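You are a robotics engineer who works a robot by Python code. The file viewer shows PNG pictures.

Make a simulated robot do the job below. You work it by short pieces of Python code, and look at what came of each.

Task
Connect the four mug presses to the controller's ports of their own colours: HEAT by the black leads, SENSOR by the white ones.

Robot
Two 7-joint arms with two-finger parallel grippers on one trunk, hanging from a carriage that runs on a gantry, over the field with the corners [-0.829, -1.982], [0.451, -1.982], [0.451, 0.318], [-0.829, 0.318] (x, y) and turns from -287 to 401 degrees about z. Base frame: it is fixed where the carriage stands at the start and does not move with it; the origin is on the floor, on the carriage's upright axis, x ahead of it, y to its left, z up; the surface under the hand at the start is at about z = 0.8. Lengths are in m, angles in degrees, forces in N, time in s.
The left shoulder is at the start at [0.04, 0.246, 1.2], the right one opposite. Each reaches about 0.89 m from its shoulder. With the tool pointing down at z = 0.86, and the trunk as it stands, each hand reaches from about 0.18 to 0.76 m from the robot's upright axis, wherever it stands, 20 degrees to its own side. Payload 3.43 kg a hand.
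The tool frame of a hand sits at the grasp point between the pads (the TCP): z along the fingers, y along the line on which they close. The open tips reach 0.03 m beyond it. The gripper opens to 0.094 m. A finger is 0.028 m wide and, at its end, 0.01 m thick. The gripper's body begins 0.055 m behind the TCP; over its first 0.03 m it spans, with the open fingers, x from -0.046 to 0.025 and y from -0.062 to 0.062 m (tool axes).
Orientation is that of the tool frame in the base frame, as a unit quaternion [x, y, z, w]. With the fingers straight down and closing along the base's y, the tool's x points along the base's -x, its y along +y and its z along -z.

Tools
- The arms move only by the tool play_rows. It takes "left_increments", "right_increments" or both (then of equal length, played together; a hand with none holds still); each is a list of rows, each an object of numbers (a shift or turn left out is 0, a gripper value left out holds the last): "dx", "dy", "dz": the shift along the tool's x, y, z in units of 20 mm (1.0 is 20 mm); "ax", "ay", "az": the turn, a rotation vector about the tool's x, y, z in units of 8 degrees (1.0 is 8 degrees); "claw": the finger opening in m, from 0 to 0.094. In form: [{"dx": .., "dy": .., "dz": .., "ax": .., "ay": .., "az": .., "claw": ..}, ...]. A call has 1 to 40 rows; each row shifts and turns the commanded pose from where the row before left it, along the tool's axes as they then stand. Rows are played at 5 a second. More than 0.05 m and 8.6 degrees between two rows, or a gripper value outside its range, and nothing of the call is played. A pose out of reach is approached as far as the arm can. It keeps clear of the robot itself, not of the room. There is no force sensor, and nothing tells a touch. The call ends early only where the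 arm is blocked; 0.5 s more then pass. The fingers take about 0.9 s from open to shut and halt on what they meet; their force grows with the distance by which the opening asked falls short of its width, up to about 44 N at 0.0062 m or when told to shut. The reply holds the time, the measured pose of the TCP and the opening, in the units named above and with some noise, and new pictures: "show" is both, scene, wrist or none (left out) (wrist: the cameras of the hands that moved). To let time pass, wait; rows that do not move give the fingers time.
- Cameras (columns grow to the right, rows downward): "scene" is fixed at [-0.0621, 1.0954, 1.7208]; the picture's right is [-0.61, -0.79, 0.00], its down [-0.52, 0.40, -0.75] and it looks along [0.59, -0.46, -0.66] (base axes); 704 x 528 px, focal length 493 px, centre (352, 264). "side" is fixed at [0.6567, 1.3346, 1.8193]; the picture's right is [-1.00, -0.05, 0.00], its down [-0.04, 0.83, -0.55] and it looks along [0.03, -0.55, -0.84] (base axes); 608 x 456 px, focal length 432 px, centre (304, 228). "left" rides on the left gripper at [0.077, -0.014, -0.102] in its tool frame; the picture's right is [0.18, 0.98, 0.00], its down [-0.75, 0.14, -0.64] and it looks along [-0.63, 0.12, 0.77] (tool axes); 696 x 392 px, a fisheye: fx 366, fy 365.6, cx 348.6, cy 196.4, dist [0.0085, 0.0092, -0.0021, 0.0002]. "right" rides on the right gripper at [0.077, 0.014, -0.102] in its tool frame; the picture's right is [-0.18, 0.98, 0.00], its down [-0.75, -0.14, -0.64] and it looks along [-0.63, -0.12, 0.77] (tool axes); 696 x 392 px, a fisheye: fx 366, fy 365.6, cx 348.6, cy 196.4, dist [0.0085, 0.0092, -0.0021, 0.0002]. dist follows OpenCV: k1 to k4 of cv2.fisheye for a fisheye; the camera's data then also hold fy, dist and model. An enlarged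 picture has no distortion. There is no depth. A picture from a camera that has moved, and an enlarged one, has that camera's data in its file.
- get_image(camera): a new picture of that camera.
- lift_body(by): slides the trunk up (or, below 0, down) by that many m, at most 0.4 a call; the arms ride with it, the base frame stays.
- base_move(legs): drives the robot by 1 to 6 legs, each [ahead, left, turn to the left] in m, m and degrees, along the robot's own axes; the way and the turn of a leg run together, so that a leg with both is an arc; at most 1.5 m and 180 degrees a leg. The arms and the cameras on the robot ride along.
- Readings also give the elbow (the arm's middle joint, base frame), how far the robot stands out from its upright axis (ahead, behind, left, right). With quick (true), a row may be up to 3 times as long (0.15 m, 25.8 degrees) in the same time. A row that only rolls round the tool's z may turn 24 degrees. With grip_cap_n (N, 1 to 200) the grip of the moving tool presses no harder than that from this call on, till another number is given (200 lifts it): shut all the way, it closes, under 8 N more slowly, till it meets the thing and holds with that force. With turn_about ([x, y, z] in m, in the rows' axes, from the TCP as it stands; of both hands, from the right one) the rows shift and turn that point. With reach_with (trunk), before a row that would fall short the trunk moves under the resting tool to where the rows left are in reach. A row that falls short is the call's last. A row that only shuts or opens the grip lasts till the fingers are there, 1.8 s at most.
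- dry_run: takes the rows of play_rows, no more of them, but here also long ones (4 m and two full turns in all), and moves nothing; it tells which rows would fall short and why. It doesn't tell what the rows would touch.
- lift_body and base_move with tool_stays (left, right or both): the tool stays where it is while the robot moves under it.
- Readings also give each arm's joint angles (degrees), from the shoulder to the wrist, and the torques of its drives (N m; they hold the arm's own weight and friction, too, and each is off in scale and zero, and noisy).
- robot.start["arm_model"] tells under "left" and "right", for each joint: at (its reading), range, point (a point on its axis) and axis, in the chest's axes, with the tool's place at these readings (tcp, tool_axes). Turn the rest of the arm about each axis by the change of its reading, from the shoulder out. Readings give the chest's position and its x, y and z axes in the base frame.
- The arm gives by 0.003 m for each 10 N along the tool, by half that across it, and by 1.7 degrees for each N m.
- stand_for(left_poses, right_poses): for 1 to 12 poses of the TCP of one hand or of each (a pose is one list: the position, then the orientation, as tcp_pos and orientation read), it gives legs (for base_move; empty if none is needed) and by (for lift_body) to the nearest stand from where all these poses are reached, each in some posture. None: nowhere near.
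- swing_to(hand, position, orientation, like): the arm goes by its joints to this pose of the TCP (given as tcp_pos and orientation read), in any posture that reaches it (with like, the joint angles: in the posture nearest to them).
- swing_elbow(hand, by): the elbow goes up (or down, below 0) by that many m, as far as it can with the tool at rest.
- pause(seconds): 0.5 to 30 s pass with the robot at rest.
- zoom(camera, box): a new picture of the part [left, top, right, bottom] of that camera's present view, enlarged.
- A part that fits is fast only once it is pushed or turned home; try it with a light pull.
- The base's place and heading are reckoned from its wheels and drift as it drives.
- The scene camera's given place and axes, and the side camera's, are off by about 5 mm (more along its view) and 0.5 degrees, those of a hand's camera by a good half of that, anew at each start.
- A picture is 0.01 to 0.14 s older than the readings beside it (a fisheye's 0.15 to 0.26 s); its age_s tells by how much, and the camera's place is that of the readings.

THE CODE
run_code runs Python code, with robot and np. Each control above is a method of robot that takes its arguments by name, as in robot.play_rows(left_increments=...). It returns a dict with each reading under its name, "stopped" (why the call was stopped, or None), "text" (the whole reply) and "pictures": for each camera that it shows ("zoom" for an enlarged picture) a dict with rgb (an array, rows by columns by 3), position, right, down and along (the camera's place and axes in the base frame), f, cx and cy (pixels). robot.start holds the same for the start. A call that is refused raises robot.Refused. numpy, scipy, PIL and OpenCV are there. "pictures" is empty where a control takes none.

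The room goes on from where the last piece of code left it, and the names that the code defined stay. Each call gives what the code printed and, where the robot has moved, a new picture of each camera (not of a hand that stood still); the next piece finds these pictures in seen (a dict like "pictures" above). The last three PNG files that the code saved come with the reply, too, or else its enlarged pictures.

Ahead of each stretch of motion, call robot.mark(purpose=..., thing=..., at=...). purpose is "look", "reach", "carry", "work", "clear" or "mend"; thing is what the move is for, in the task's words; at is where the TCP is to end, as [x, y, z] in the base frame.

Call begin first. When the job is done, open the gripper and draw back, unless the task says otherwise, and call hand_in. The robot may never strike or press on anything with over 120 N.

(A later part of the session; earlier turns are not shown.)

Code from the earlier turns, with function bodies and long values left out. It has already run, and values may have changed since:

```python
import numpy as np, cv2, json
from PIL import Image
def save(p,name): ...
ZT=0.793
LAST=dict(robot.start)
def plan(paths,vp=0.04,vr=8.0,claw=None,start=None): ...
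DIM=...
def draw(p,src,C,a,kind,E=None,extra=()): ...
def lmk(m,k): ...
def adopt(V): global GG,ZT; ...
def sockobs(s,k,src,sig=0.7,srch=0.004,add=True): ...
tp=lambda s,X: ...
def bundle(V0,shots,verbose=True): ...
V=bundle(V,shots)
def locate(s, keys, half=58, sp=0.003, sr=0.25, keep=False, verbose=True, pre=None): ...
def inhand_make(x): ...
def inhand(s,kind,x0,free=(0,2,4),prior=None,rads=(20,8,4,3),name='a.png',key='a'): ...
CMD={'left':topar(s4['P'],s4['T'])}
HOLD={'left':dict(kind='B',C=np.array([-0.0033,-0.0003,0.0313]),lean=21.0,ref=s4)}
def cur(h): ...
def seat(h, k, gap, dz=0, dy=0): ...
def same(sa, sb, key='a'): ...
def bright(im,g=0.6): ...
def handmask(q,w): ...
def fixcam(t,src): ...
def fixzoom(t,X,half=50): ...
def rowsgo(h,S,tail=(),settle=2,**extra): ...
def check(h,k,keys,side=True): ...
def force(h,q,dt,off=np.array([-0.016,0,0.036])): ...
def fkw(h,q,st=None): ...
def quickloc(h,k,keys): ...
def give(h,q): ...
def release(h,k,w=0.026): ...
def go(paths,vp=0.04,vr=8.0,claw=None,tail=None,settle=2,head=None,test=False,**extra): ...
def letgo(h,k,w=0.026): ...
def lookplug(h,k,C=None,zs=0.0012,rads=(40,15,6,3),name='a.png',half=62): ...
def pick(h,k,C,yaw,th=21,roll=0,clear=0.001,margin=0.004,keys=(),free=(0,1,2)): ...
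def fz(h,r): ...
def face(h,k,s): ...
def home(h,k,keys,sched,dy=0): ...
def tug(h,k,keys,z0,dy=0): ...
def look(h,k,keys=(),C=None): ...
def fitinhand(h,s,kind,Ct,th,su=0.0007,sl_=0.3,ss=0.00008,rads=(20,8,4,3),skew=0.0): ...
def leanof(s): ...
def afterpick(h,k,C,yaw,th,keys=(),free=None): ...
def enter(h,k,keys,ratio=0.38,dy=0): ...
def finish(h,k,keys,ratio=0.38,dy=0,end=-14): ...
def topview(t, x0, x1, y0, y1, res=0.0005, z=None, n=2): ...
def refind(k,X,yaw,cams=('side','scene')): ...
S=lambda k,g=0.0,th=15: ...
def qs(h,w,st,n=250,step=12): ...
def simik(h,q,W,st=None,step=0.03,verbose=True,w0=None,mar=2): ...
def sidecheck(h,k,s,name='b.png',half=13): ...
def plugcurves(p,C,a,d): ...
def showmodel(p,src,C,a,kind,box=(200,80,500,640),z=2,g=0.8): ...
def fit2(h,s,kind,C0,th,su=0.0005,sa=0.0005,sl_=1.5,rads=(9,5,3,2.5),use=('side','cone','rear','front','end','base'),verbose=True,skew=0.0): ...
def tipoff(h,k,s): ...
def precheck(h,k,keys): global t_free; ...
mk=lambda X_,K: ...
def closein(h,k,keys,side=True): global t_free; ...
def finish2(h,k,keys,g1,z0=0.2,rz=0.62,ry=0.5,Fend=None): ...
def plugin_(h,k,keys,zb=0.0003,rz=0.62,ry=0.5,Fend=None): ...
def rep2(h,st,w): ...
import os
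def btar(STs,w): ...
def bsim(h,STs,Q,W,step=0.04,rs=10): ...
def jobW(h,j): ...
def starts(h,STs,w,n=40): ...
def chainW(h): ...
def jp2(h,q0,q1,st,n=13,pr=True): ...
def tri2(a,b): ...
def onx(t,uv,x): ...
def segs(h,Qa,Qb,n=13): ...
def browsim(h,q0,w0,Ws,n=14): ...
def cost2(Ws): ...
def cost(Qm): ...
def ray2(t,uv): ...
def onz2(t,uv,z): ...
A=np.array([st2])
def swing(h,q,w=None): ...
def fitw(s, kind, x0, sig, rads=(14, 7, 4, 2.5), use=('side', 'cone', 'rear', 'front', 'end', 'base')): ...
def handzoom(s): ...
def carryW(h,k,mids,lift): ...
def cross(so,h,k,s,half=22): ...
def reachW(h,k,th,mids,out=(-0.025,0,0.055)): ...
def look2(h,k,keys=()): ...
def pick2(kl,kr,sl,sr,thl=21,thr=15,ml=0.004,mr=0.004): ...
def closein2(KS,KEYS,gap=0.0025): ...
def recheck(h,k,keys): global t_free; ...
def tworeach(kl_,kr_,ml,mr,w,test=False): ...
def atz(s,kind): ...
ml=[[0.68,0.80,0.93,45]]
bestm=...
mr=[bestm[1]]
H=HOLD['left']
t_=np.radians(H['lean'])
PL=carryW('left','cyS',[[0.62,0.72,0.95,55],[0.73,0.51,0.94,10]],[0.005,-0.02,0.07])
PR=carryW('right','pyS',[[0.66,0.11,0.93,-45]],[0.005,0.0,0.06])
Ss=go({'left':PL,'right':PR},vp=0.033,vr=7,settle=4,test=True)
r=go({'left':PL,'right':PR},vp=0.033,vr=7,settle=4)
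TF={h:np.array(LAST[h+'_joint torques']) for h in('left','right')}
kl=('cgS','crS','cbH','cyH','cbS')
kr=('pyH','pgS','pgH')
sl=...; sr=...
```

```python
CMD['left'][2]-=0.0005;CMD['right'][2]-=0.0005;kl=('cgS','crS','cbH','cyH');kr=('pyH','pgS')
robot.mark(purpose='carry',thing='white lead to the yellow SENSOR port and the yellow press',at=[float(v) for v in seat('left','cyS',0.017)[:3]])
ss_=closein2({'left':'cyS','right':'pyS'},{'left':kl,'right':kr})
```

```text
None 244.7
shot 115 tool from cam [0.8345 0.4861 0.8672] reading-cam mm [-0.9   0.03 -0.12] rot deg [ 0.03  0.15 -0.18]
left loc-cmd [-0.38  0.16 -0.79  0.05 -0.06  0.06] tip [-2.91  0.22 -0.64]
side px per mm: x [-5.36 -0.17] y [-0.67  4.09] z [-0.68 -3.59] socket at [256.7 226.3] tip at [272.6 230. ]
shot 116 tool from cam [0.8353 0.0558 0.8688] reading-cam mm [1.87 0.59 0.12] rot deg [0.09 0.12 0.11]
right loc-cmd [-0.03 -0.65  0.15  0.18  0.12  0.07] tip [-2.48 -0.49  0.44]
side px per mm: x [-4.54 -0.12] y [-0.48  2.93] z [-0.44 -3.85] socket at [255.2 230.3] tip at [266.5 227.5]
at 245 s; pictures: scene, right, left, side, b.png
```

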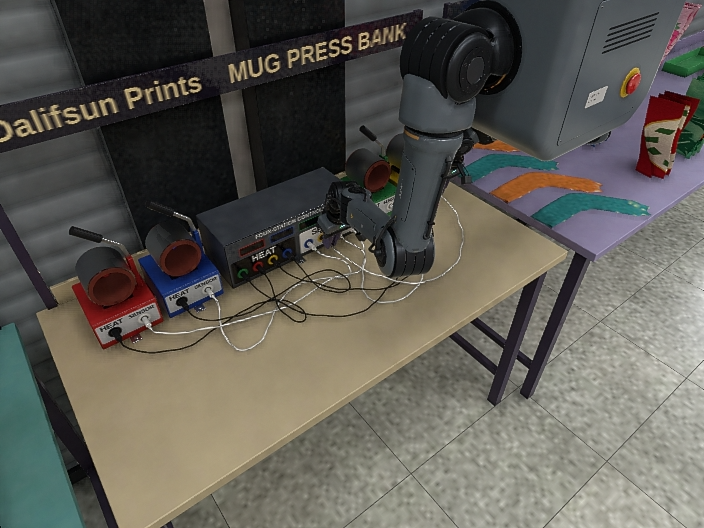

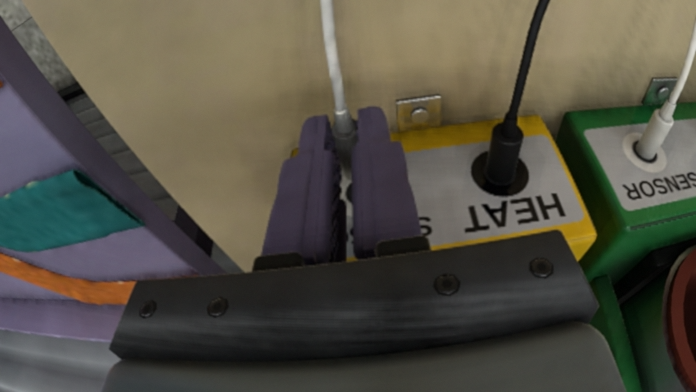

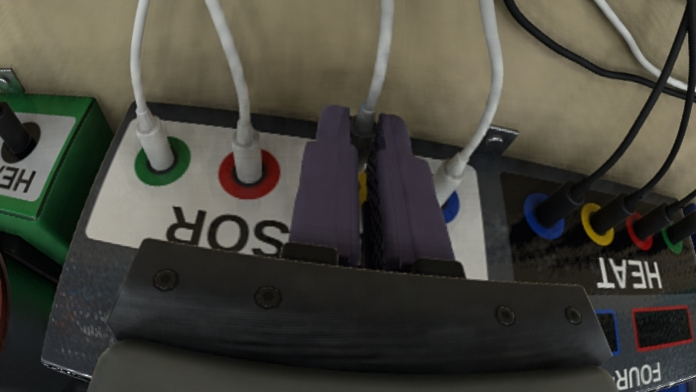

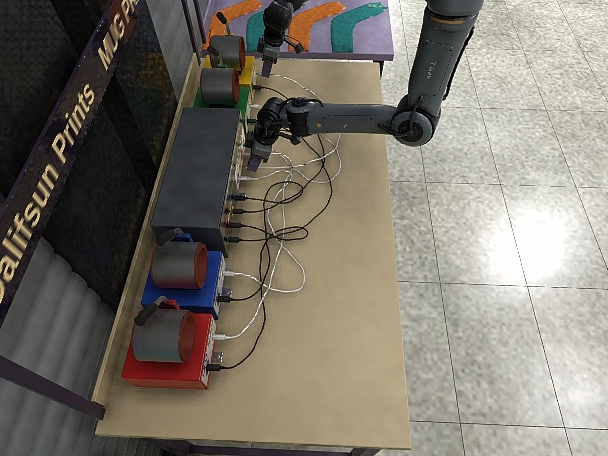

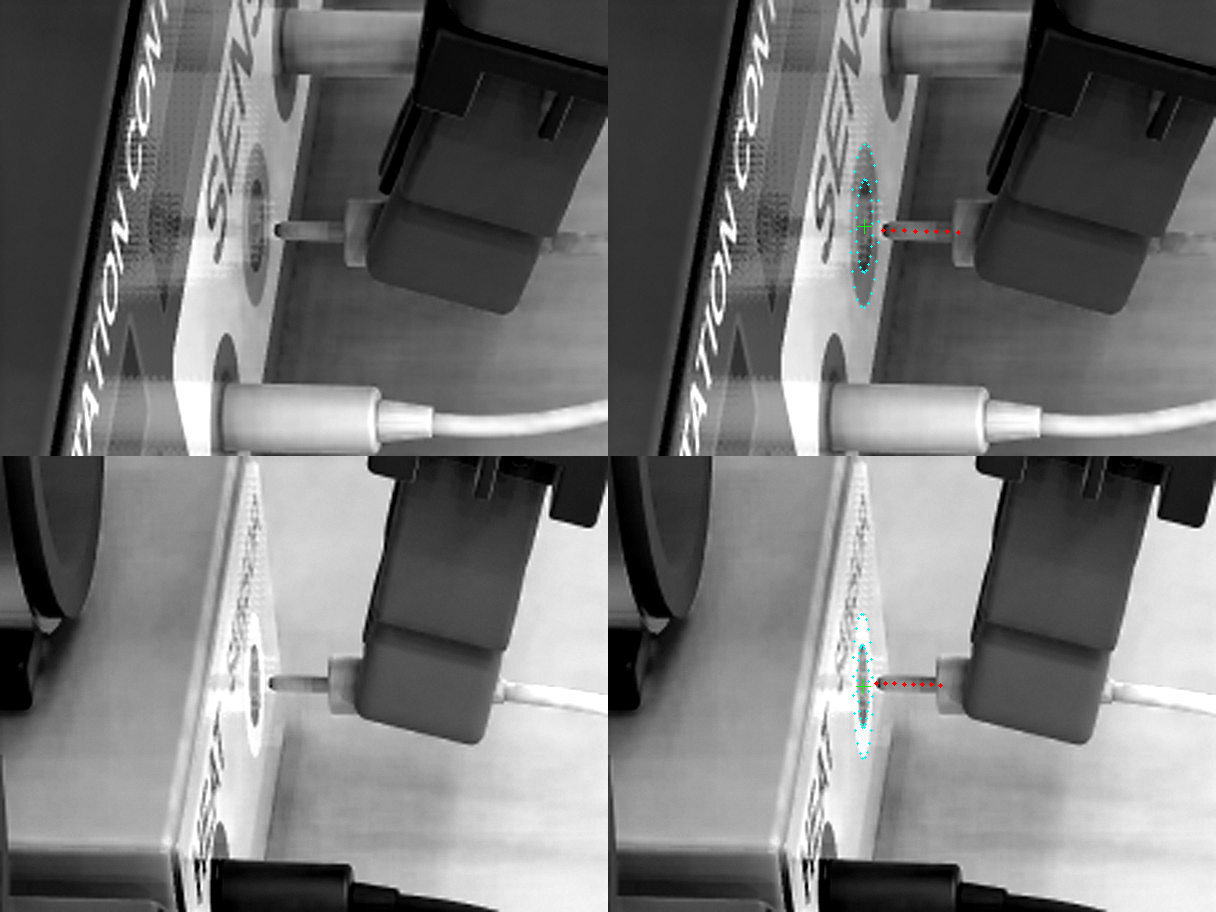

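```python
t_free=TF['left'];s=plugin_('left','cyS',kl,zb=0.0003)
```

```text
stopped None t 245.8 w 0.0107 q [-2.2, 7.5, -19.0, 83.8, 1.1, -59.7, 19.5] tq [10.22, -1.57, 1.93, 9.99, 0.44, 0.7, 0.2]
force [2.3 0.6 2. ]
shot 117 tool from cam [0.8436 0.4855 0.8676] reading-cam mm [ 0.12  1.19 -0.98] rot deg [-0.01  0.17  0.07]
face-socket [-8.71 -0.07 -0.1 ] actual-cmd [-0.69  0.1  -0.38 -0.1  -0.04 -0.24]
ratio 0.47 dy 0.02 [[4.7, 1.5], [1.3, 2.4], [-2.0, 3.4], [-5.3, 4.1], [-8.7, 4.3], [-12.0, 5.8]]
stopped None t 247.5 w 0.0107 q [0.3, 6.4, -18.0, 81.6, -0.2, -61.4, 19.3] tq [20.37, -1.76, 3.67, 14.96, 1.21, 4.04, 0.17]
force [18.2 -0.2  2.8]
shot 118 tool from cam [0.8525 0.486  0.8678] reading-cam mm [ 0.12 -1.06  1.29] rot deg [0.15 0.19 0.03]
face-socket [-0.17 -0.07  0.4 ] actual-cmd [-11.45  -0.15  -4.68  -0.15  -1.52  -0.2 ]
stopped None t 248.6 w 0.0107 q [-1.2, 7.4, -19.2, 82.5, 1.5, -59.0, 19.3] tq [5.58, -0.49, 1.22, 7.22, 0.09, -0.23, 0.16]
force [-0.7  0.8 -3.1]
shot 119 tool from cam [0.8526 0.4867 0.8681] reading-cam mm [-0.48 -0.49 -0.25] rot deg [-0.11  0.06  0.03]
located [ 0.8517  0.4851  0.8678 -0.0714 21.3729 -0.0918] shift mm [-0.87 -1.57 -0.23] deg [-0.09  0.   -0.02] sd [0.16 0.1  0.15] 
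   n [('cgS', 107), ('crS', 109), ('cbH', 99), ('cyH', 104)] res [-0.1 -0.4 -0.2  0.1  0.4 -0.1 -0.1 -0.3 -0.1  0.2 -0.1 -0.3]
actual-cmd mm [ 3.02  0.12  1.05 -0.14  0.54 -0.09]
plug face - socket mm [-0.16 -0.06  0.08]
at 249 s; pictures: scene, left, side, a.png
```

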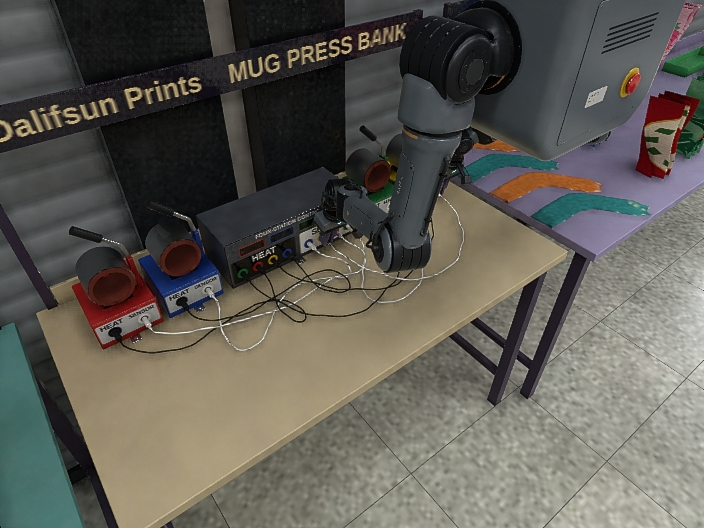

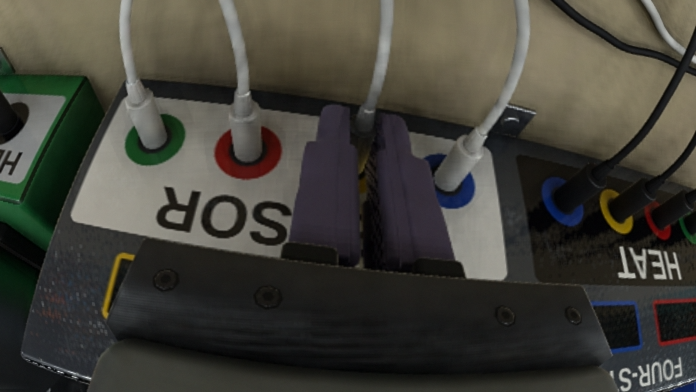

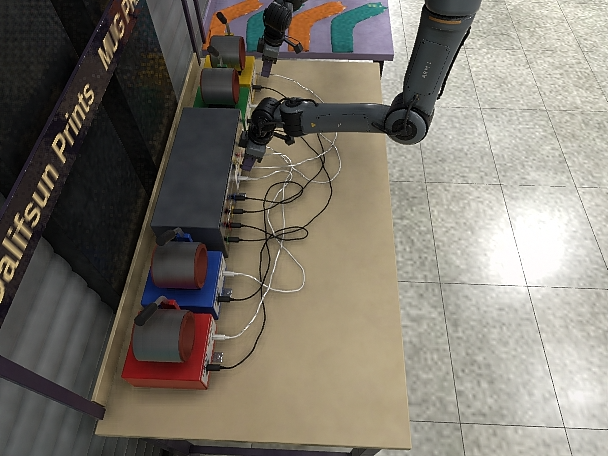

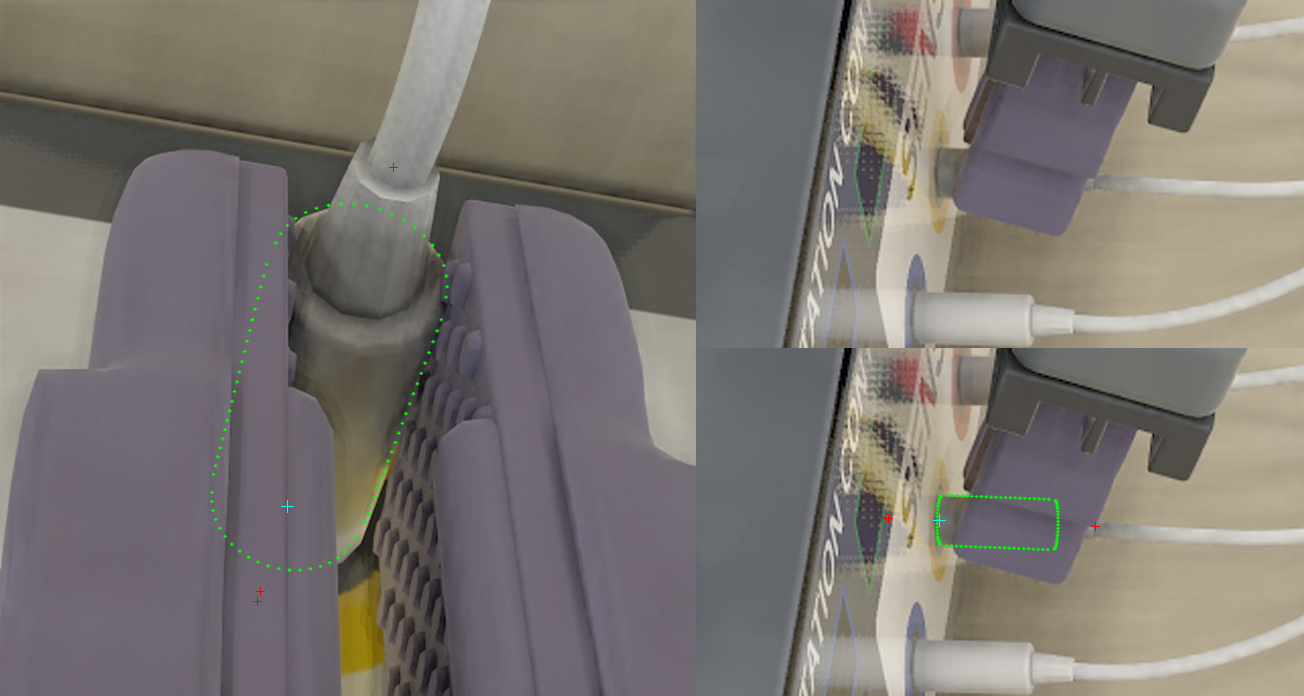

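```python
letgo('left','cyS',0.026);sr,w=recheck('right','pyS',kr)
```

```text
released None 0.0262
shot 120 tool from cam [0.8361 0.0574 0.8678] reading-cam mm [ 0.43 -0.49 -0.27] rot deg [0.03 0.06 0.05]
loc-cmd [ 0.72  0.16 -0.39  0.06 -0.05  0.05] tip [-1.78 -0.26  0.01]
side px per mm: x [-4.54 -0.12] y [-0.48  2.93] z [-0.44 -3.85] socket at [255.2 230.3] tip at [263.4 229.7]
at 250 s; pictures: scene, left, side, b.png
```

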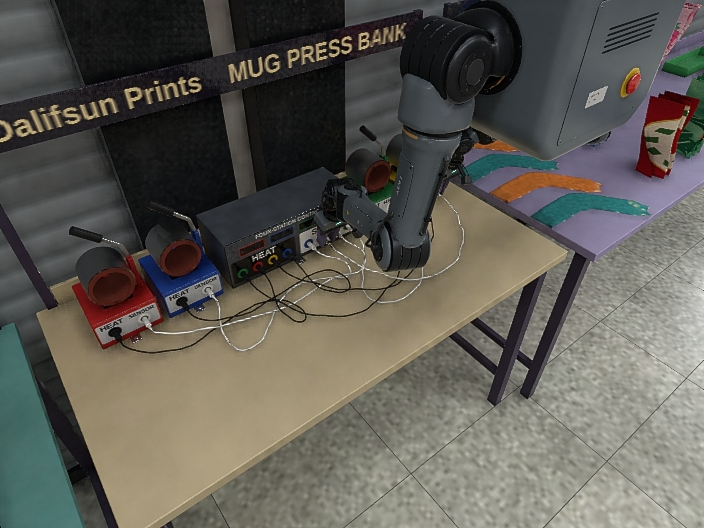

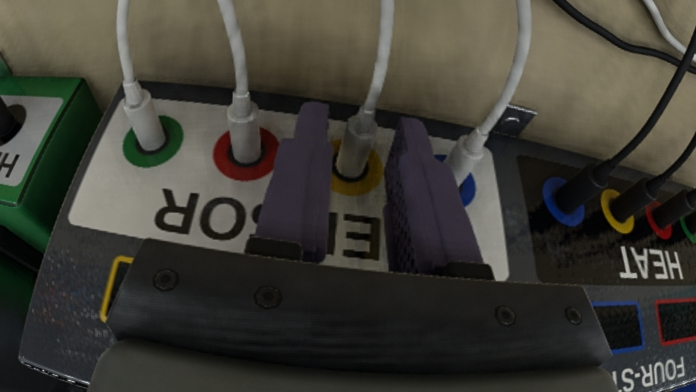

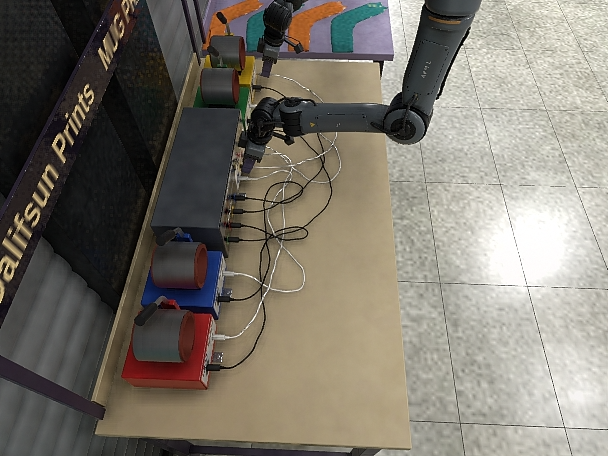

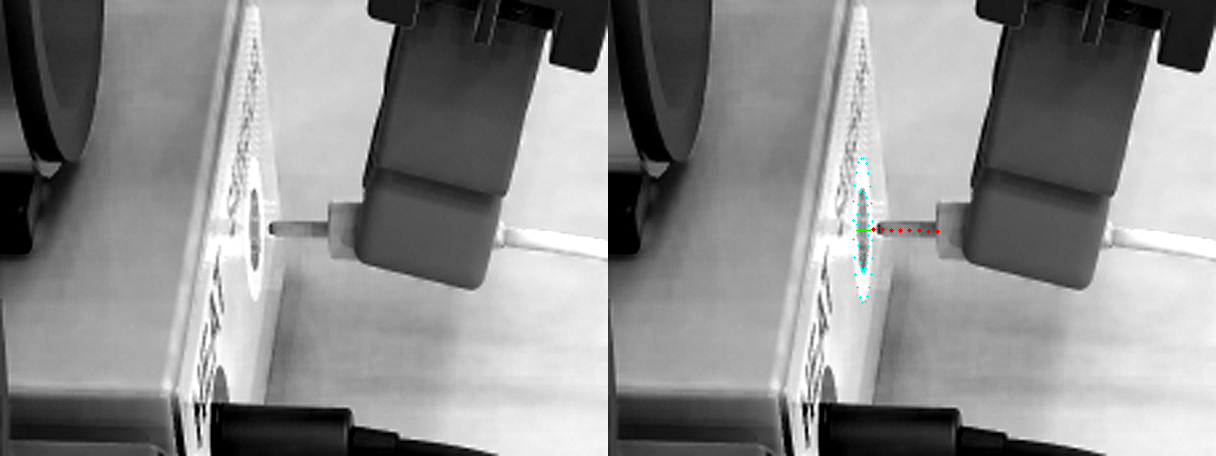

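```python
CMD['right'][1]+=0.00012;CMD['right'][2]-=0.0001
s=plugin_('right','pyS',kr,zb=0.0003)
```

```text
stopped None t 250.5 w 0.0106 q [9.1, 27.9, -29.2, 80.1, -37.5, -54.2, 66.5] tq [13.29, 5.99, 4.46, 8.91, 1.15, 0.67, 0.02]
force [ 4.1  0.3 -1.8]
shot 121 tool from cam [0.8427 0.0572 0.8669] reading-cam mm [0.8  0.43 1.81] rot deg [ 0.04  0.18 -0.05]
face-socket [-9.59  0.13 -0.3 ] actual-cmd [-1.57  0.21 -0.58 -0.26 -0.04  0.11]
ratio 0.43 dy -0.02 [[4.6, 1.4], [1.2, 2.3], [-2.2, 3.2], [-5.5, 3.9], [-8.9, 4.1], [-12.3, 5.5]]
stopped None t 252.2 w 0.0106 q [11.6, 26.3, -28.1, 76.8, -40.3, -54.8, 66.0] tq [23.59, 6.17, 8.52, 12.38, 3.73, 1.67, 0.04]
force [16.8 -0.3  1.9]
shot 122 tool from cam [0.8528 0.0582 0.8681] reading-cam mm [ 0.84 -0.84  1.84] rot deg [ 0.09  0.08 -0.  ]
face-socket [ 0.49  0.14 -0.42] actual-cmd [-11.12   0.29  -5.28   0.07  -1.43   0.07]
stopped None t 253.3 w 0.0106 q [10.0, 27.4, -29.3, 78.7, -36.9, -53.7, 65.5] tq [9.93, 6.66, 2.63, 8.32, 0.02, 0.1, 0.06]
force [-3.2 -0.1  0.9]
shot 123 tool from cam [0.8524 0.0577 0.8676] reading-cam mm [1.86 0.13 0.14] rot deg [0.1  0.13 0.05]
located [ 0.8534  0.0576  0.8682 -0.2301 15.5406  0.1902] shift mm [ 1.   -0.05  0.67] deg [ 0.03 -0.01  0.02] sd [0.67 0.23 0.57] 
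   n [('pyH', 87), ('pgS', 111)] res [-0.2  0.   0.   0.1 -0.  -0.7]
actual-cmd mm [ 3.59  0.1   0.71 -0.3   0.36  0.19]
plug face - socket mm [ 0.24  0.11 -0.29]
at 253 s; pictures: scene, right, side, a.png
```

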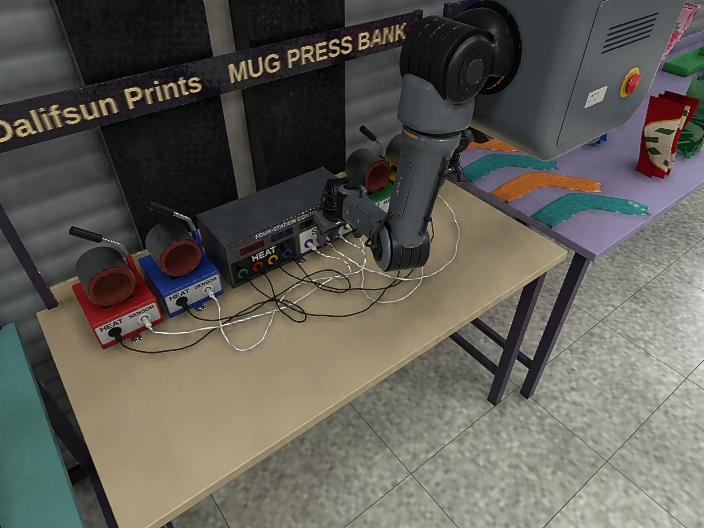

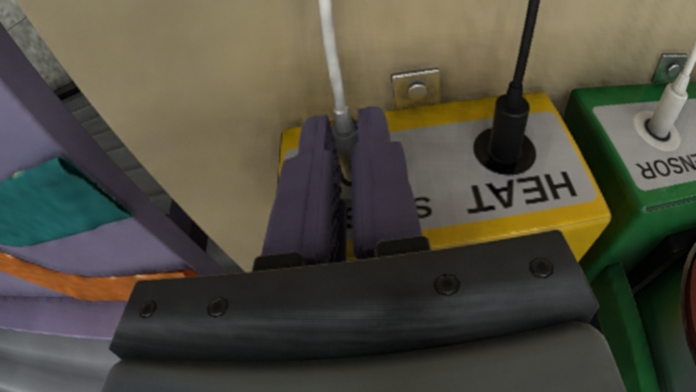

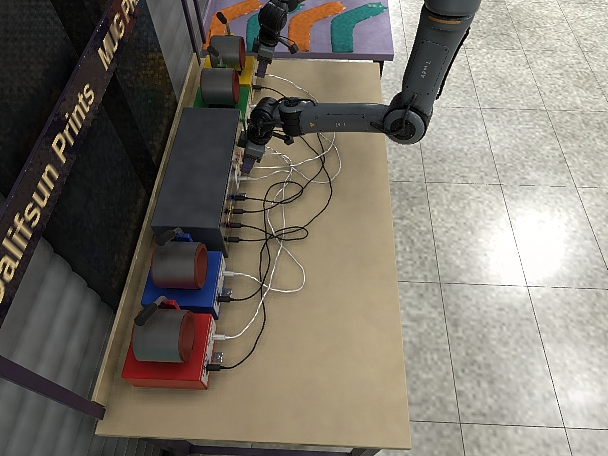

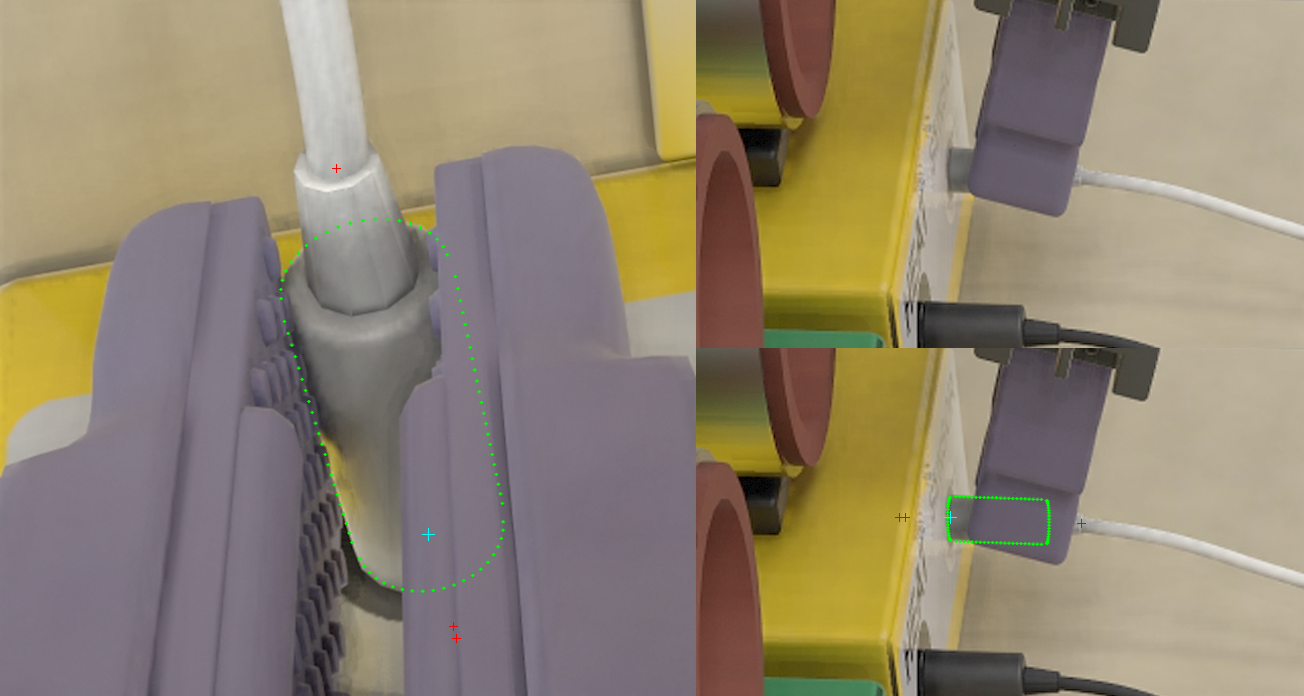

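```python
letgo('right','pyS',0.026)
P_={h:[cur(h)+[-0.025,0,0.07,0,0,0],cur(h)+[-0.15,0,0.16,0,0,0]] for h in('left','right')}
robot.mark(purpose='clear',thing='hands clear of the connected leads',at=[float(v) for v in P_['left'][-1][:3]])
r=go(P_,vp=0.035,claw={'left':(0.45,0.08),'right':(0.45,0.08)},settle=3)
ims=[];KS=('prH','prS','pbH','pbS','pgH','pgS','pyH','pyS','crH','crS','cbH','cbS','cgH','cgS','cyH','cyS')
for k in KS:
    src,p=fixzoom('side',lmk(V['m'],k)-[0.015,0,0],15);kind='B' if k[2]=='H' else 'W';d=DIM[kind]
    im=cv2.resize(draw(p,{'rgb':bright(src['rgb'])},lmk(V['m'],k)-[d['L']/2,0,0],np.array([1.,0,0]),kind,None),(456,342));cv2.putText(im,k,(380,30),0,0.9,(255,0,0),2);ims.append(im)
save(np.vstack([np.hstack(ims[0:4]),np.hstack(ims[4:8])]),'a.png');save(np.vstack([np.hstack(ims[8:12]),np.hstack(ims[12:16])]),'b.png')
save(topview('side',0.5,0.95,-0.05,1.15,0.0007),'c.png')
```

```text
released None 0.0263
stopped: None | t 256.6 | base [0.3873, 0.3099, -0.1] chest z 1.4794
left [0.7028, 0.4848, 1.0285] [0.0, 0.983, 0.0, 0.184] w 0.0794 q [-19.9, 28.2, -30.9, 130.0, 13.1, -81.5, 27.9] elbow [0.3497, 0.7036, 1.1824]
right [0.7032, 0.0594, 1.0268] [0.001, 0.991, -0.001, 0.133] w 0.0805 q [5.2, 49.7, -32.2, 126.3, -83.2, -57.0, 131.3] elbow [0.4738, -0.1817, 1.2529]
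left rows 12 cmd [ 0.7016  0.4851  1.028   0.0686 20.8285  0.    ] reading-cmd [ 1.2 -0.3  0.5 -0.1  0.4  0. ] tq [1.36, 1.26, 2.5, 8.66, 0.05, 0.27, 0.13]
right rows 12 cmd [ 0.7029  0.0575  1.0287  0.0686 15.1826  0.    ] reading-cmd [ 0.3  1.9 -1.9 -0.2  0.1 -0.1] tq [8.85, 9.35, 4.16, 7.05, 0.41, 0.35, 0.06]
at 257 s; pictures: scene, right, left, side, a.png, b.png, c.png
```

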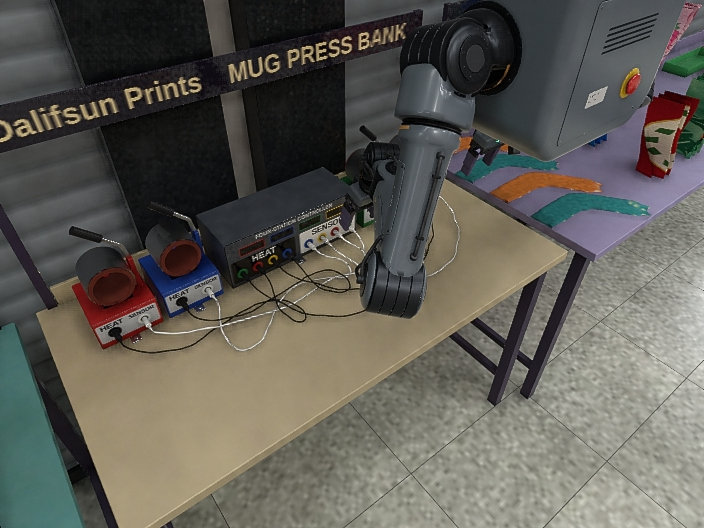

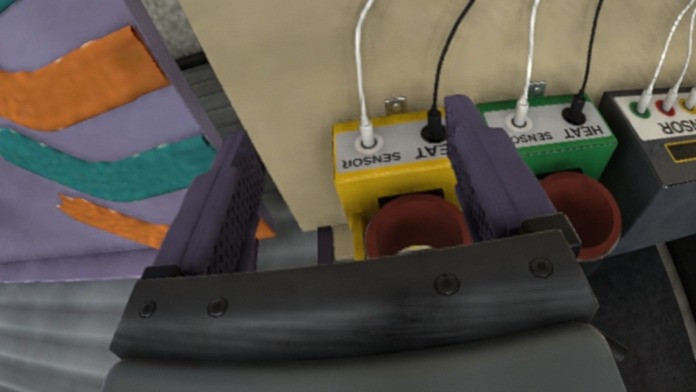

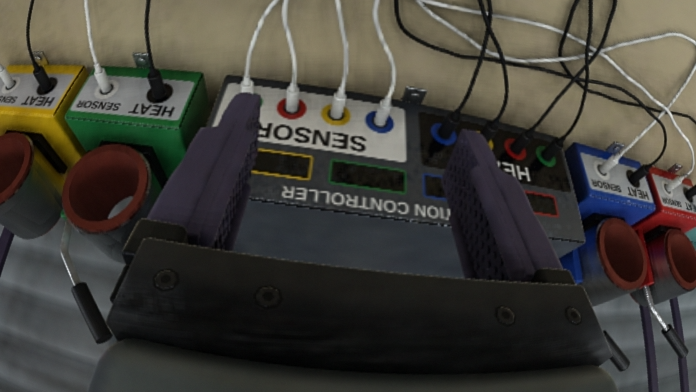

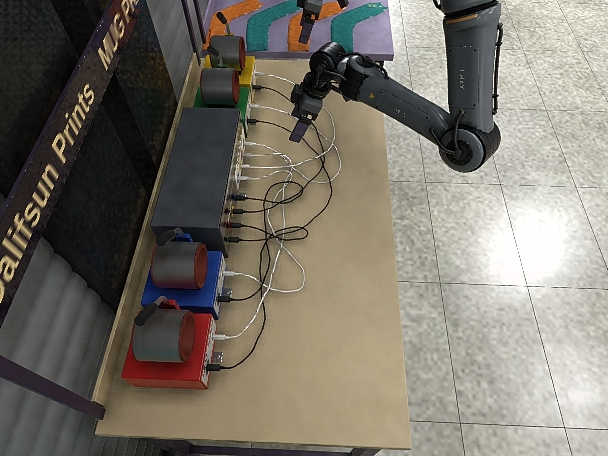

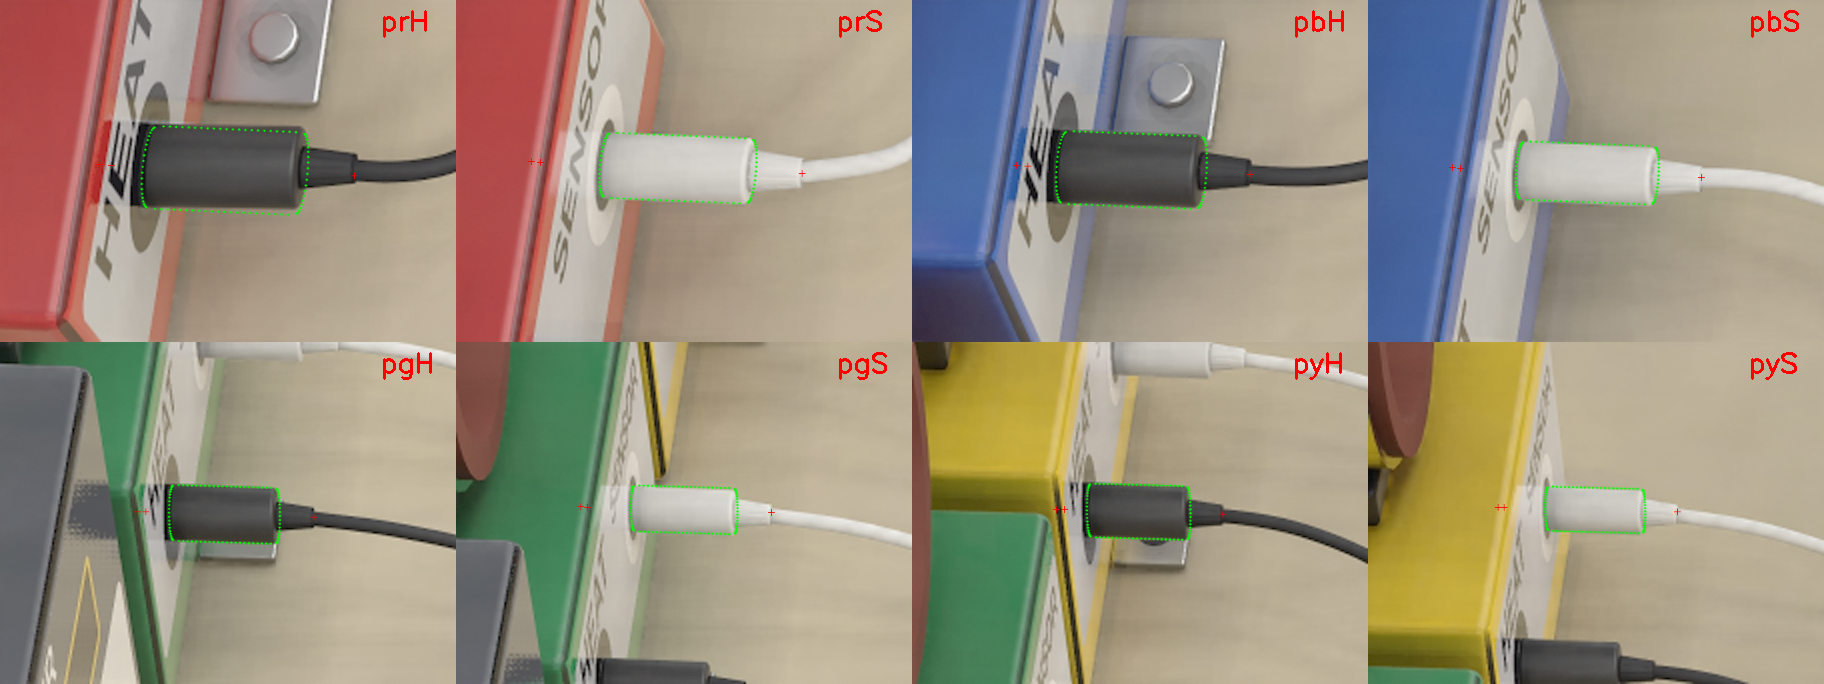

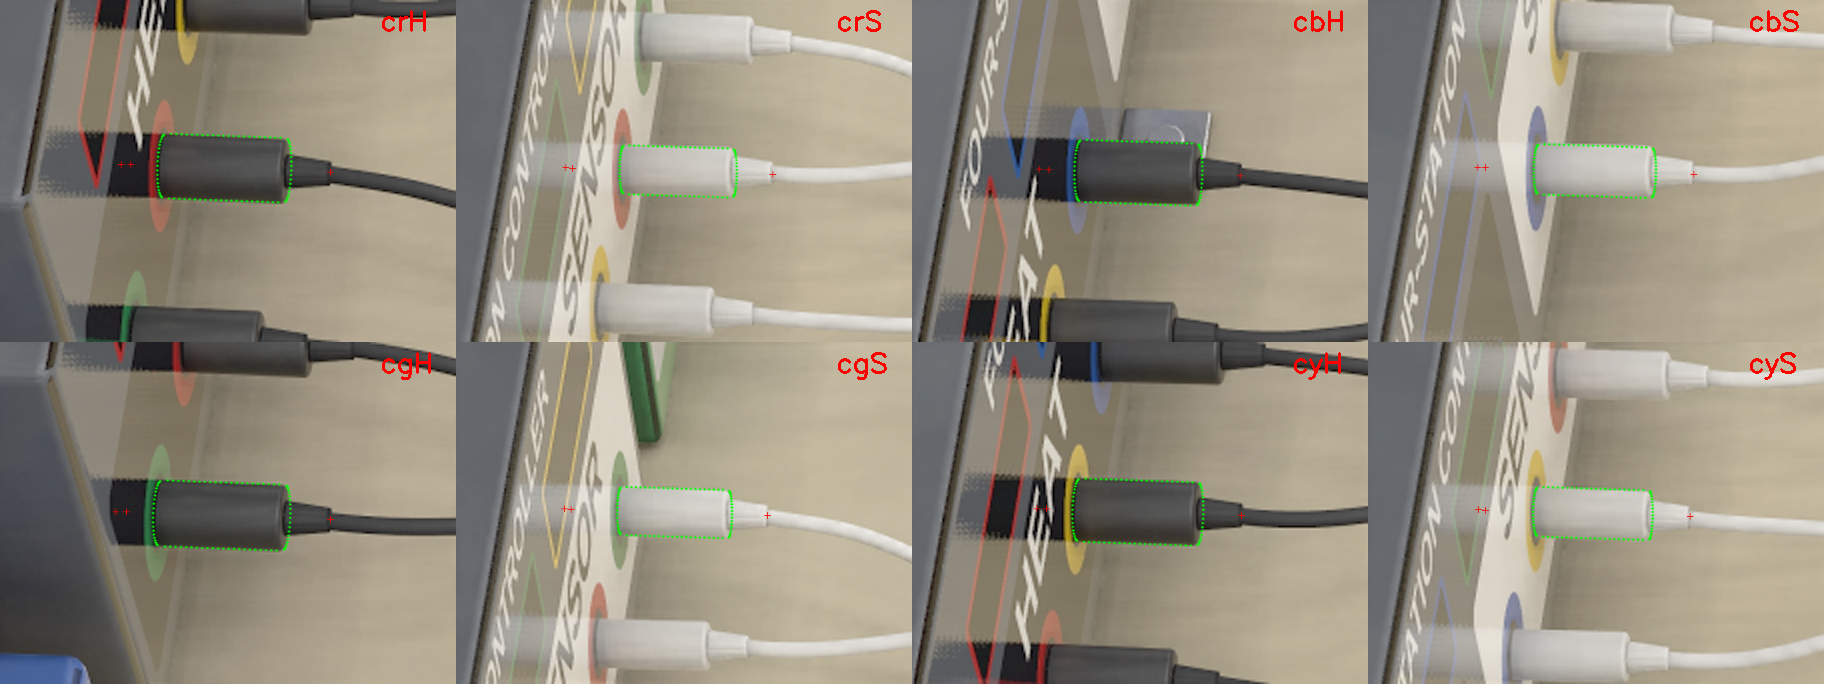

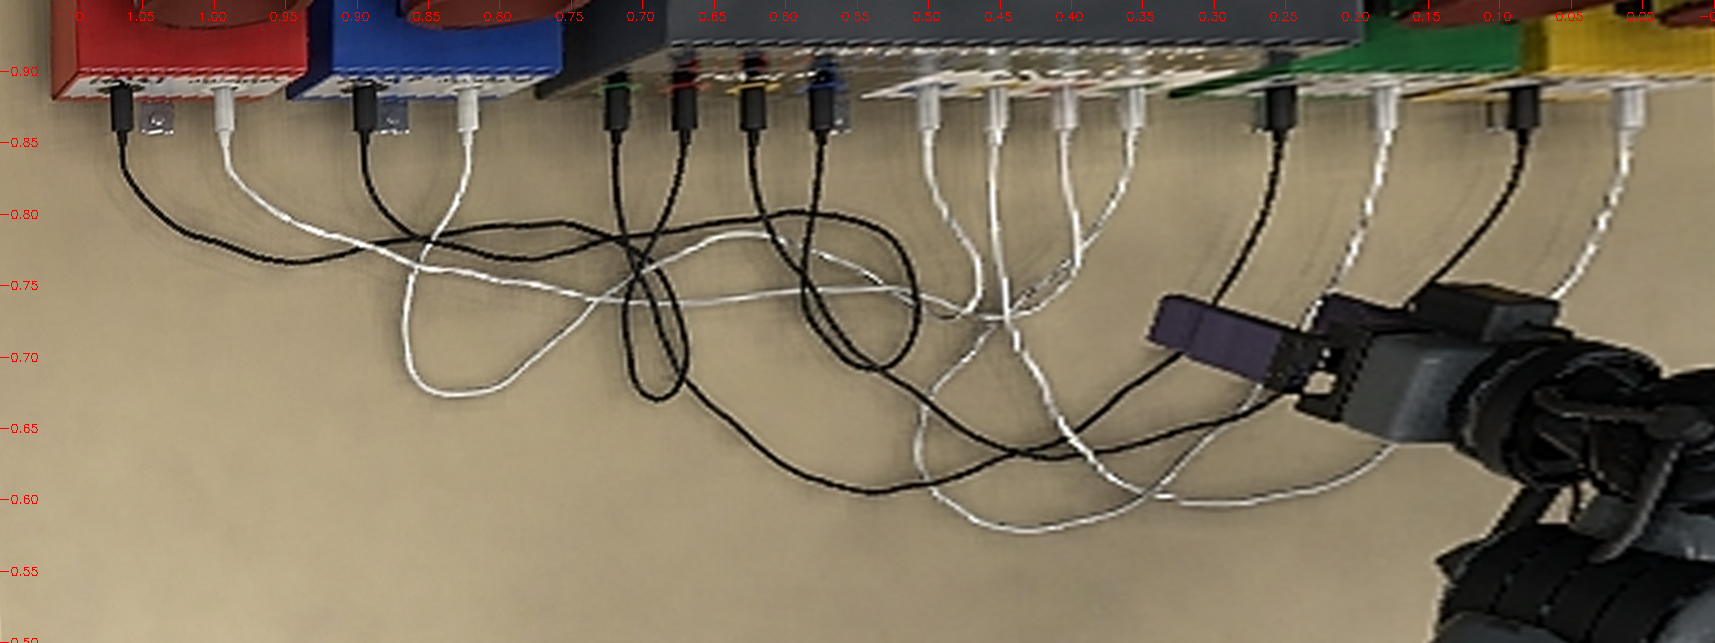

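```python
save(topview('side',0.68,0.86,0.33,0.66,0.00025,z=ZT+0.006),'a.png');save(topview('side',0.65,0.86,0.63,0.96,0.00025,z=ZT+0.006),'b.png');save(topview('scene',0.66,0.86,0.33,0.66,0.00025,z=ZT+0.006),'c.png')
```

```text
at 257 s; pictures: a.png, b.png, c.png
```

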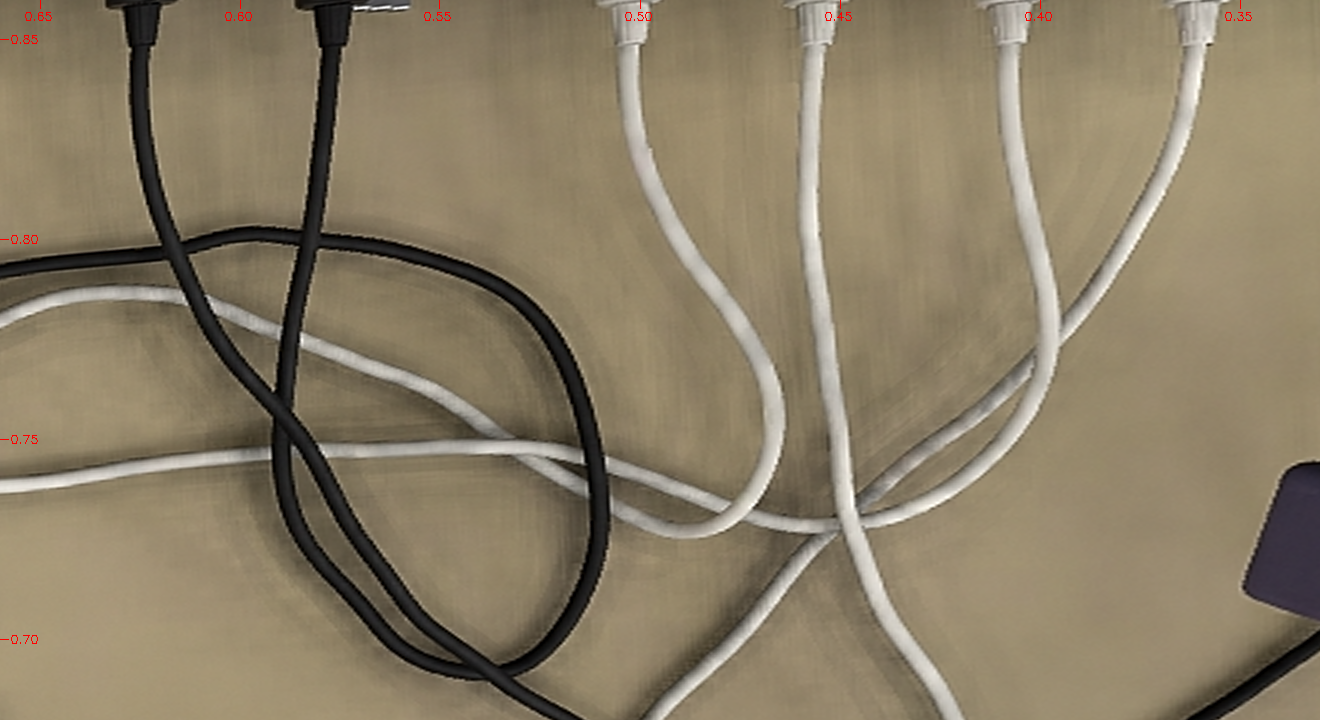

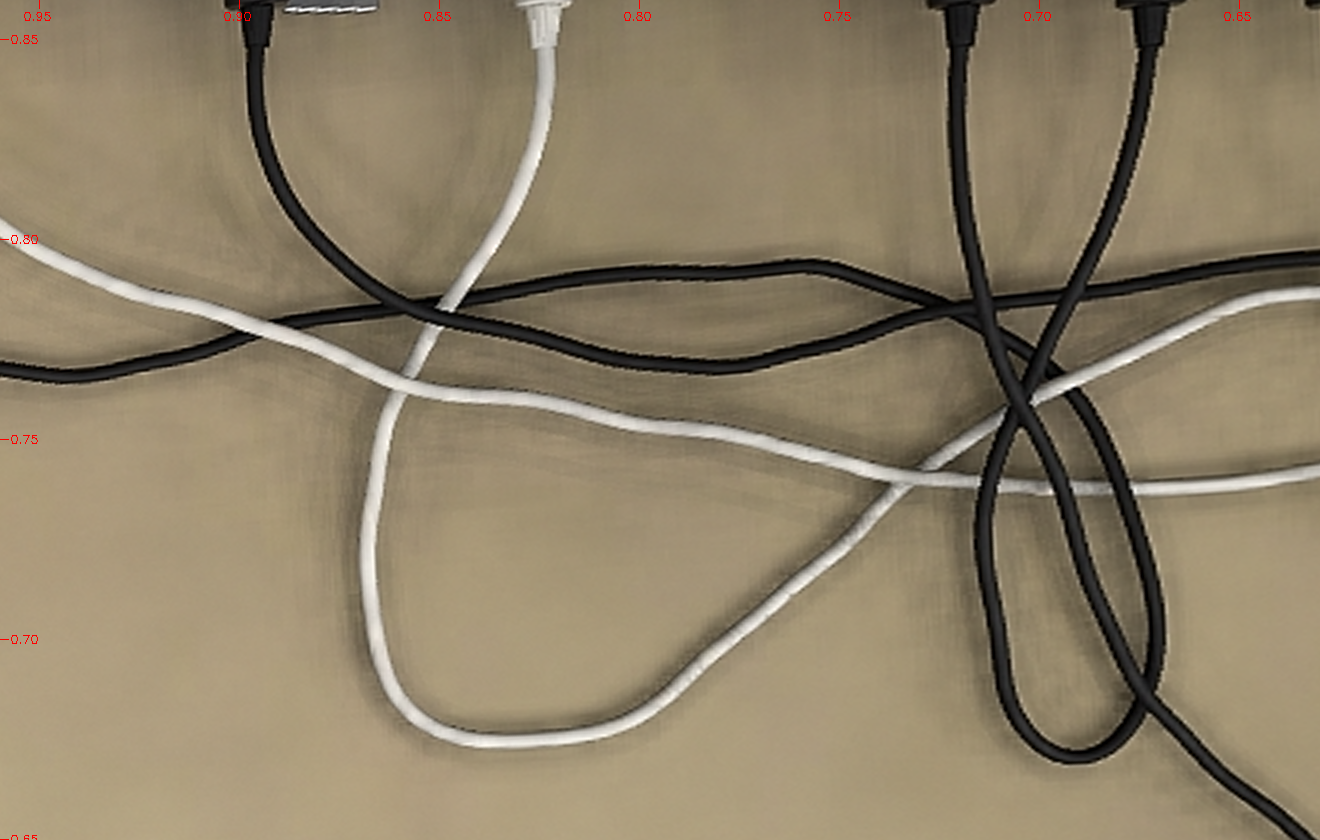

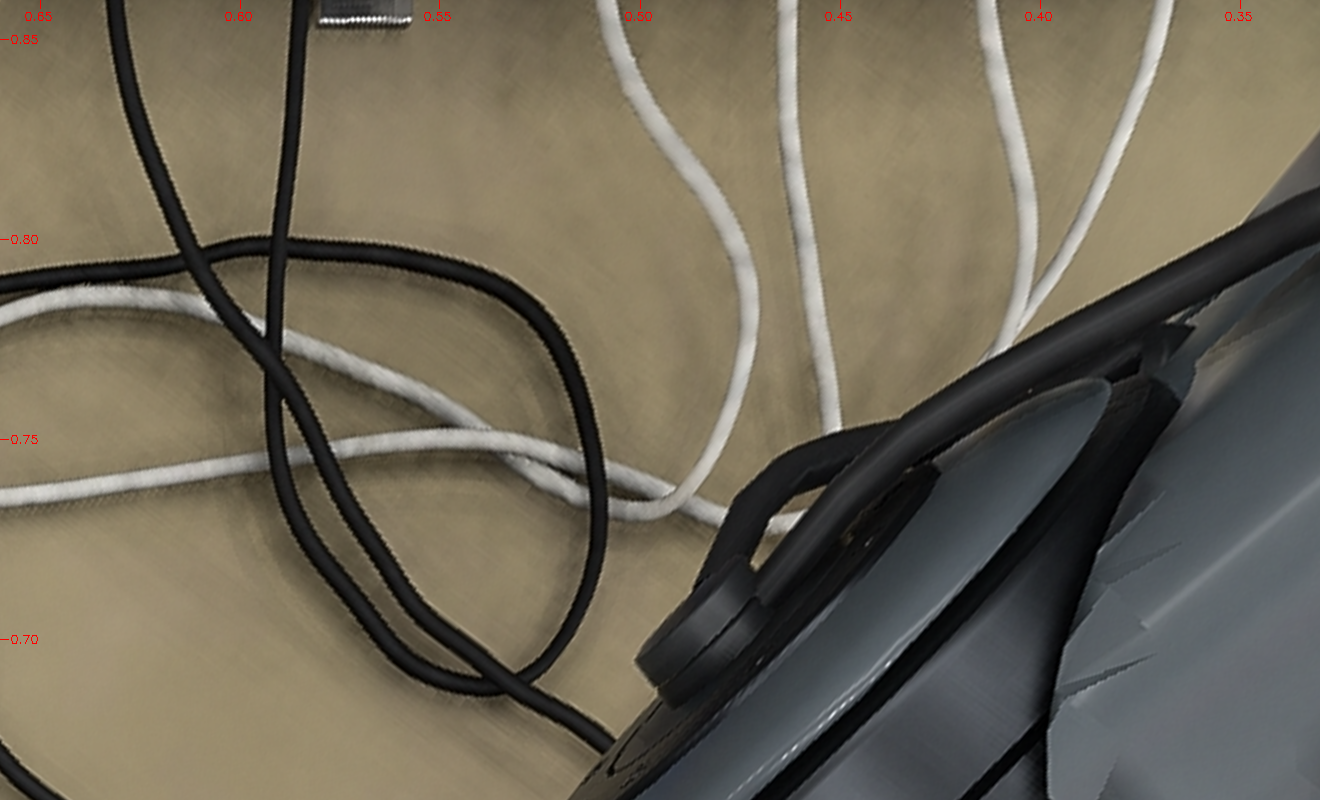

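Request:
hand_in()

```text
Handed in.
```

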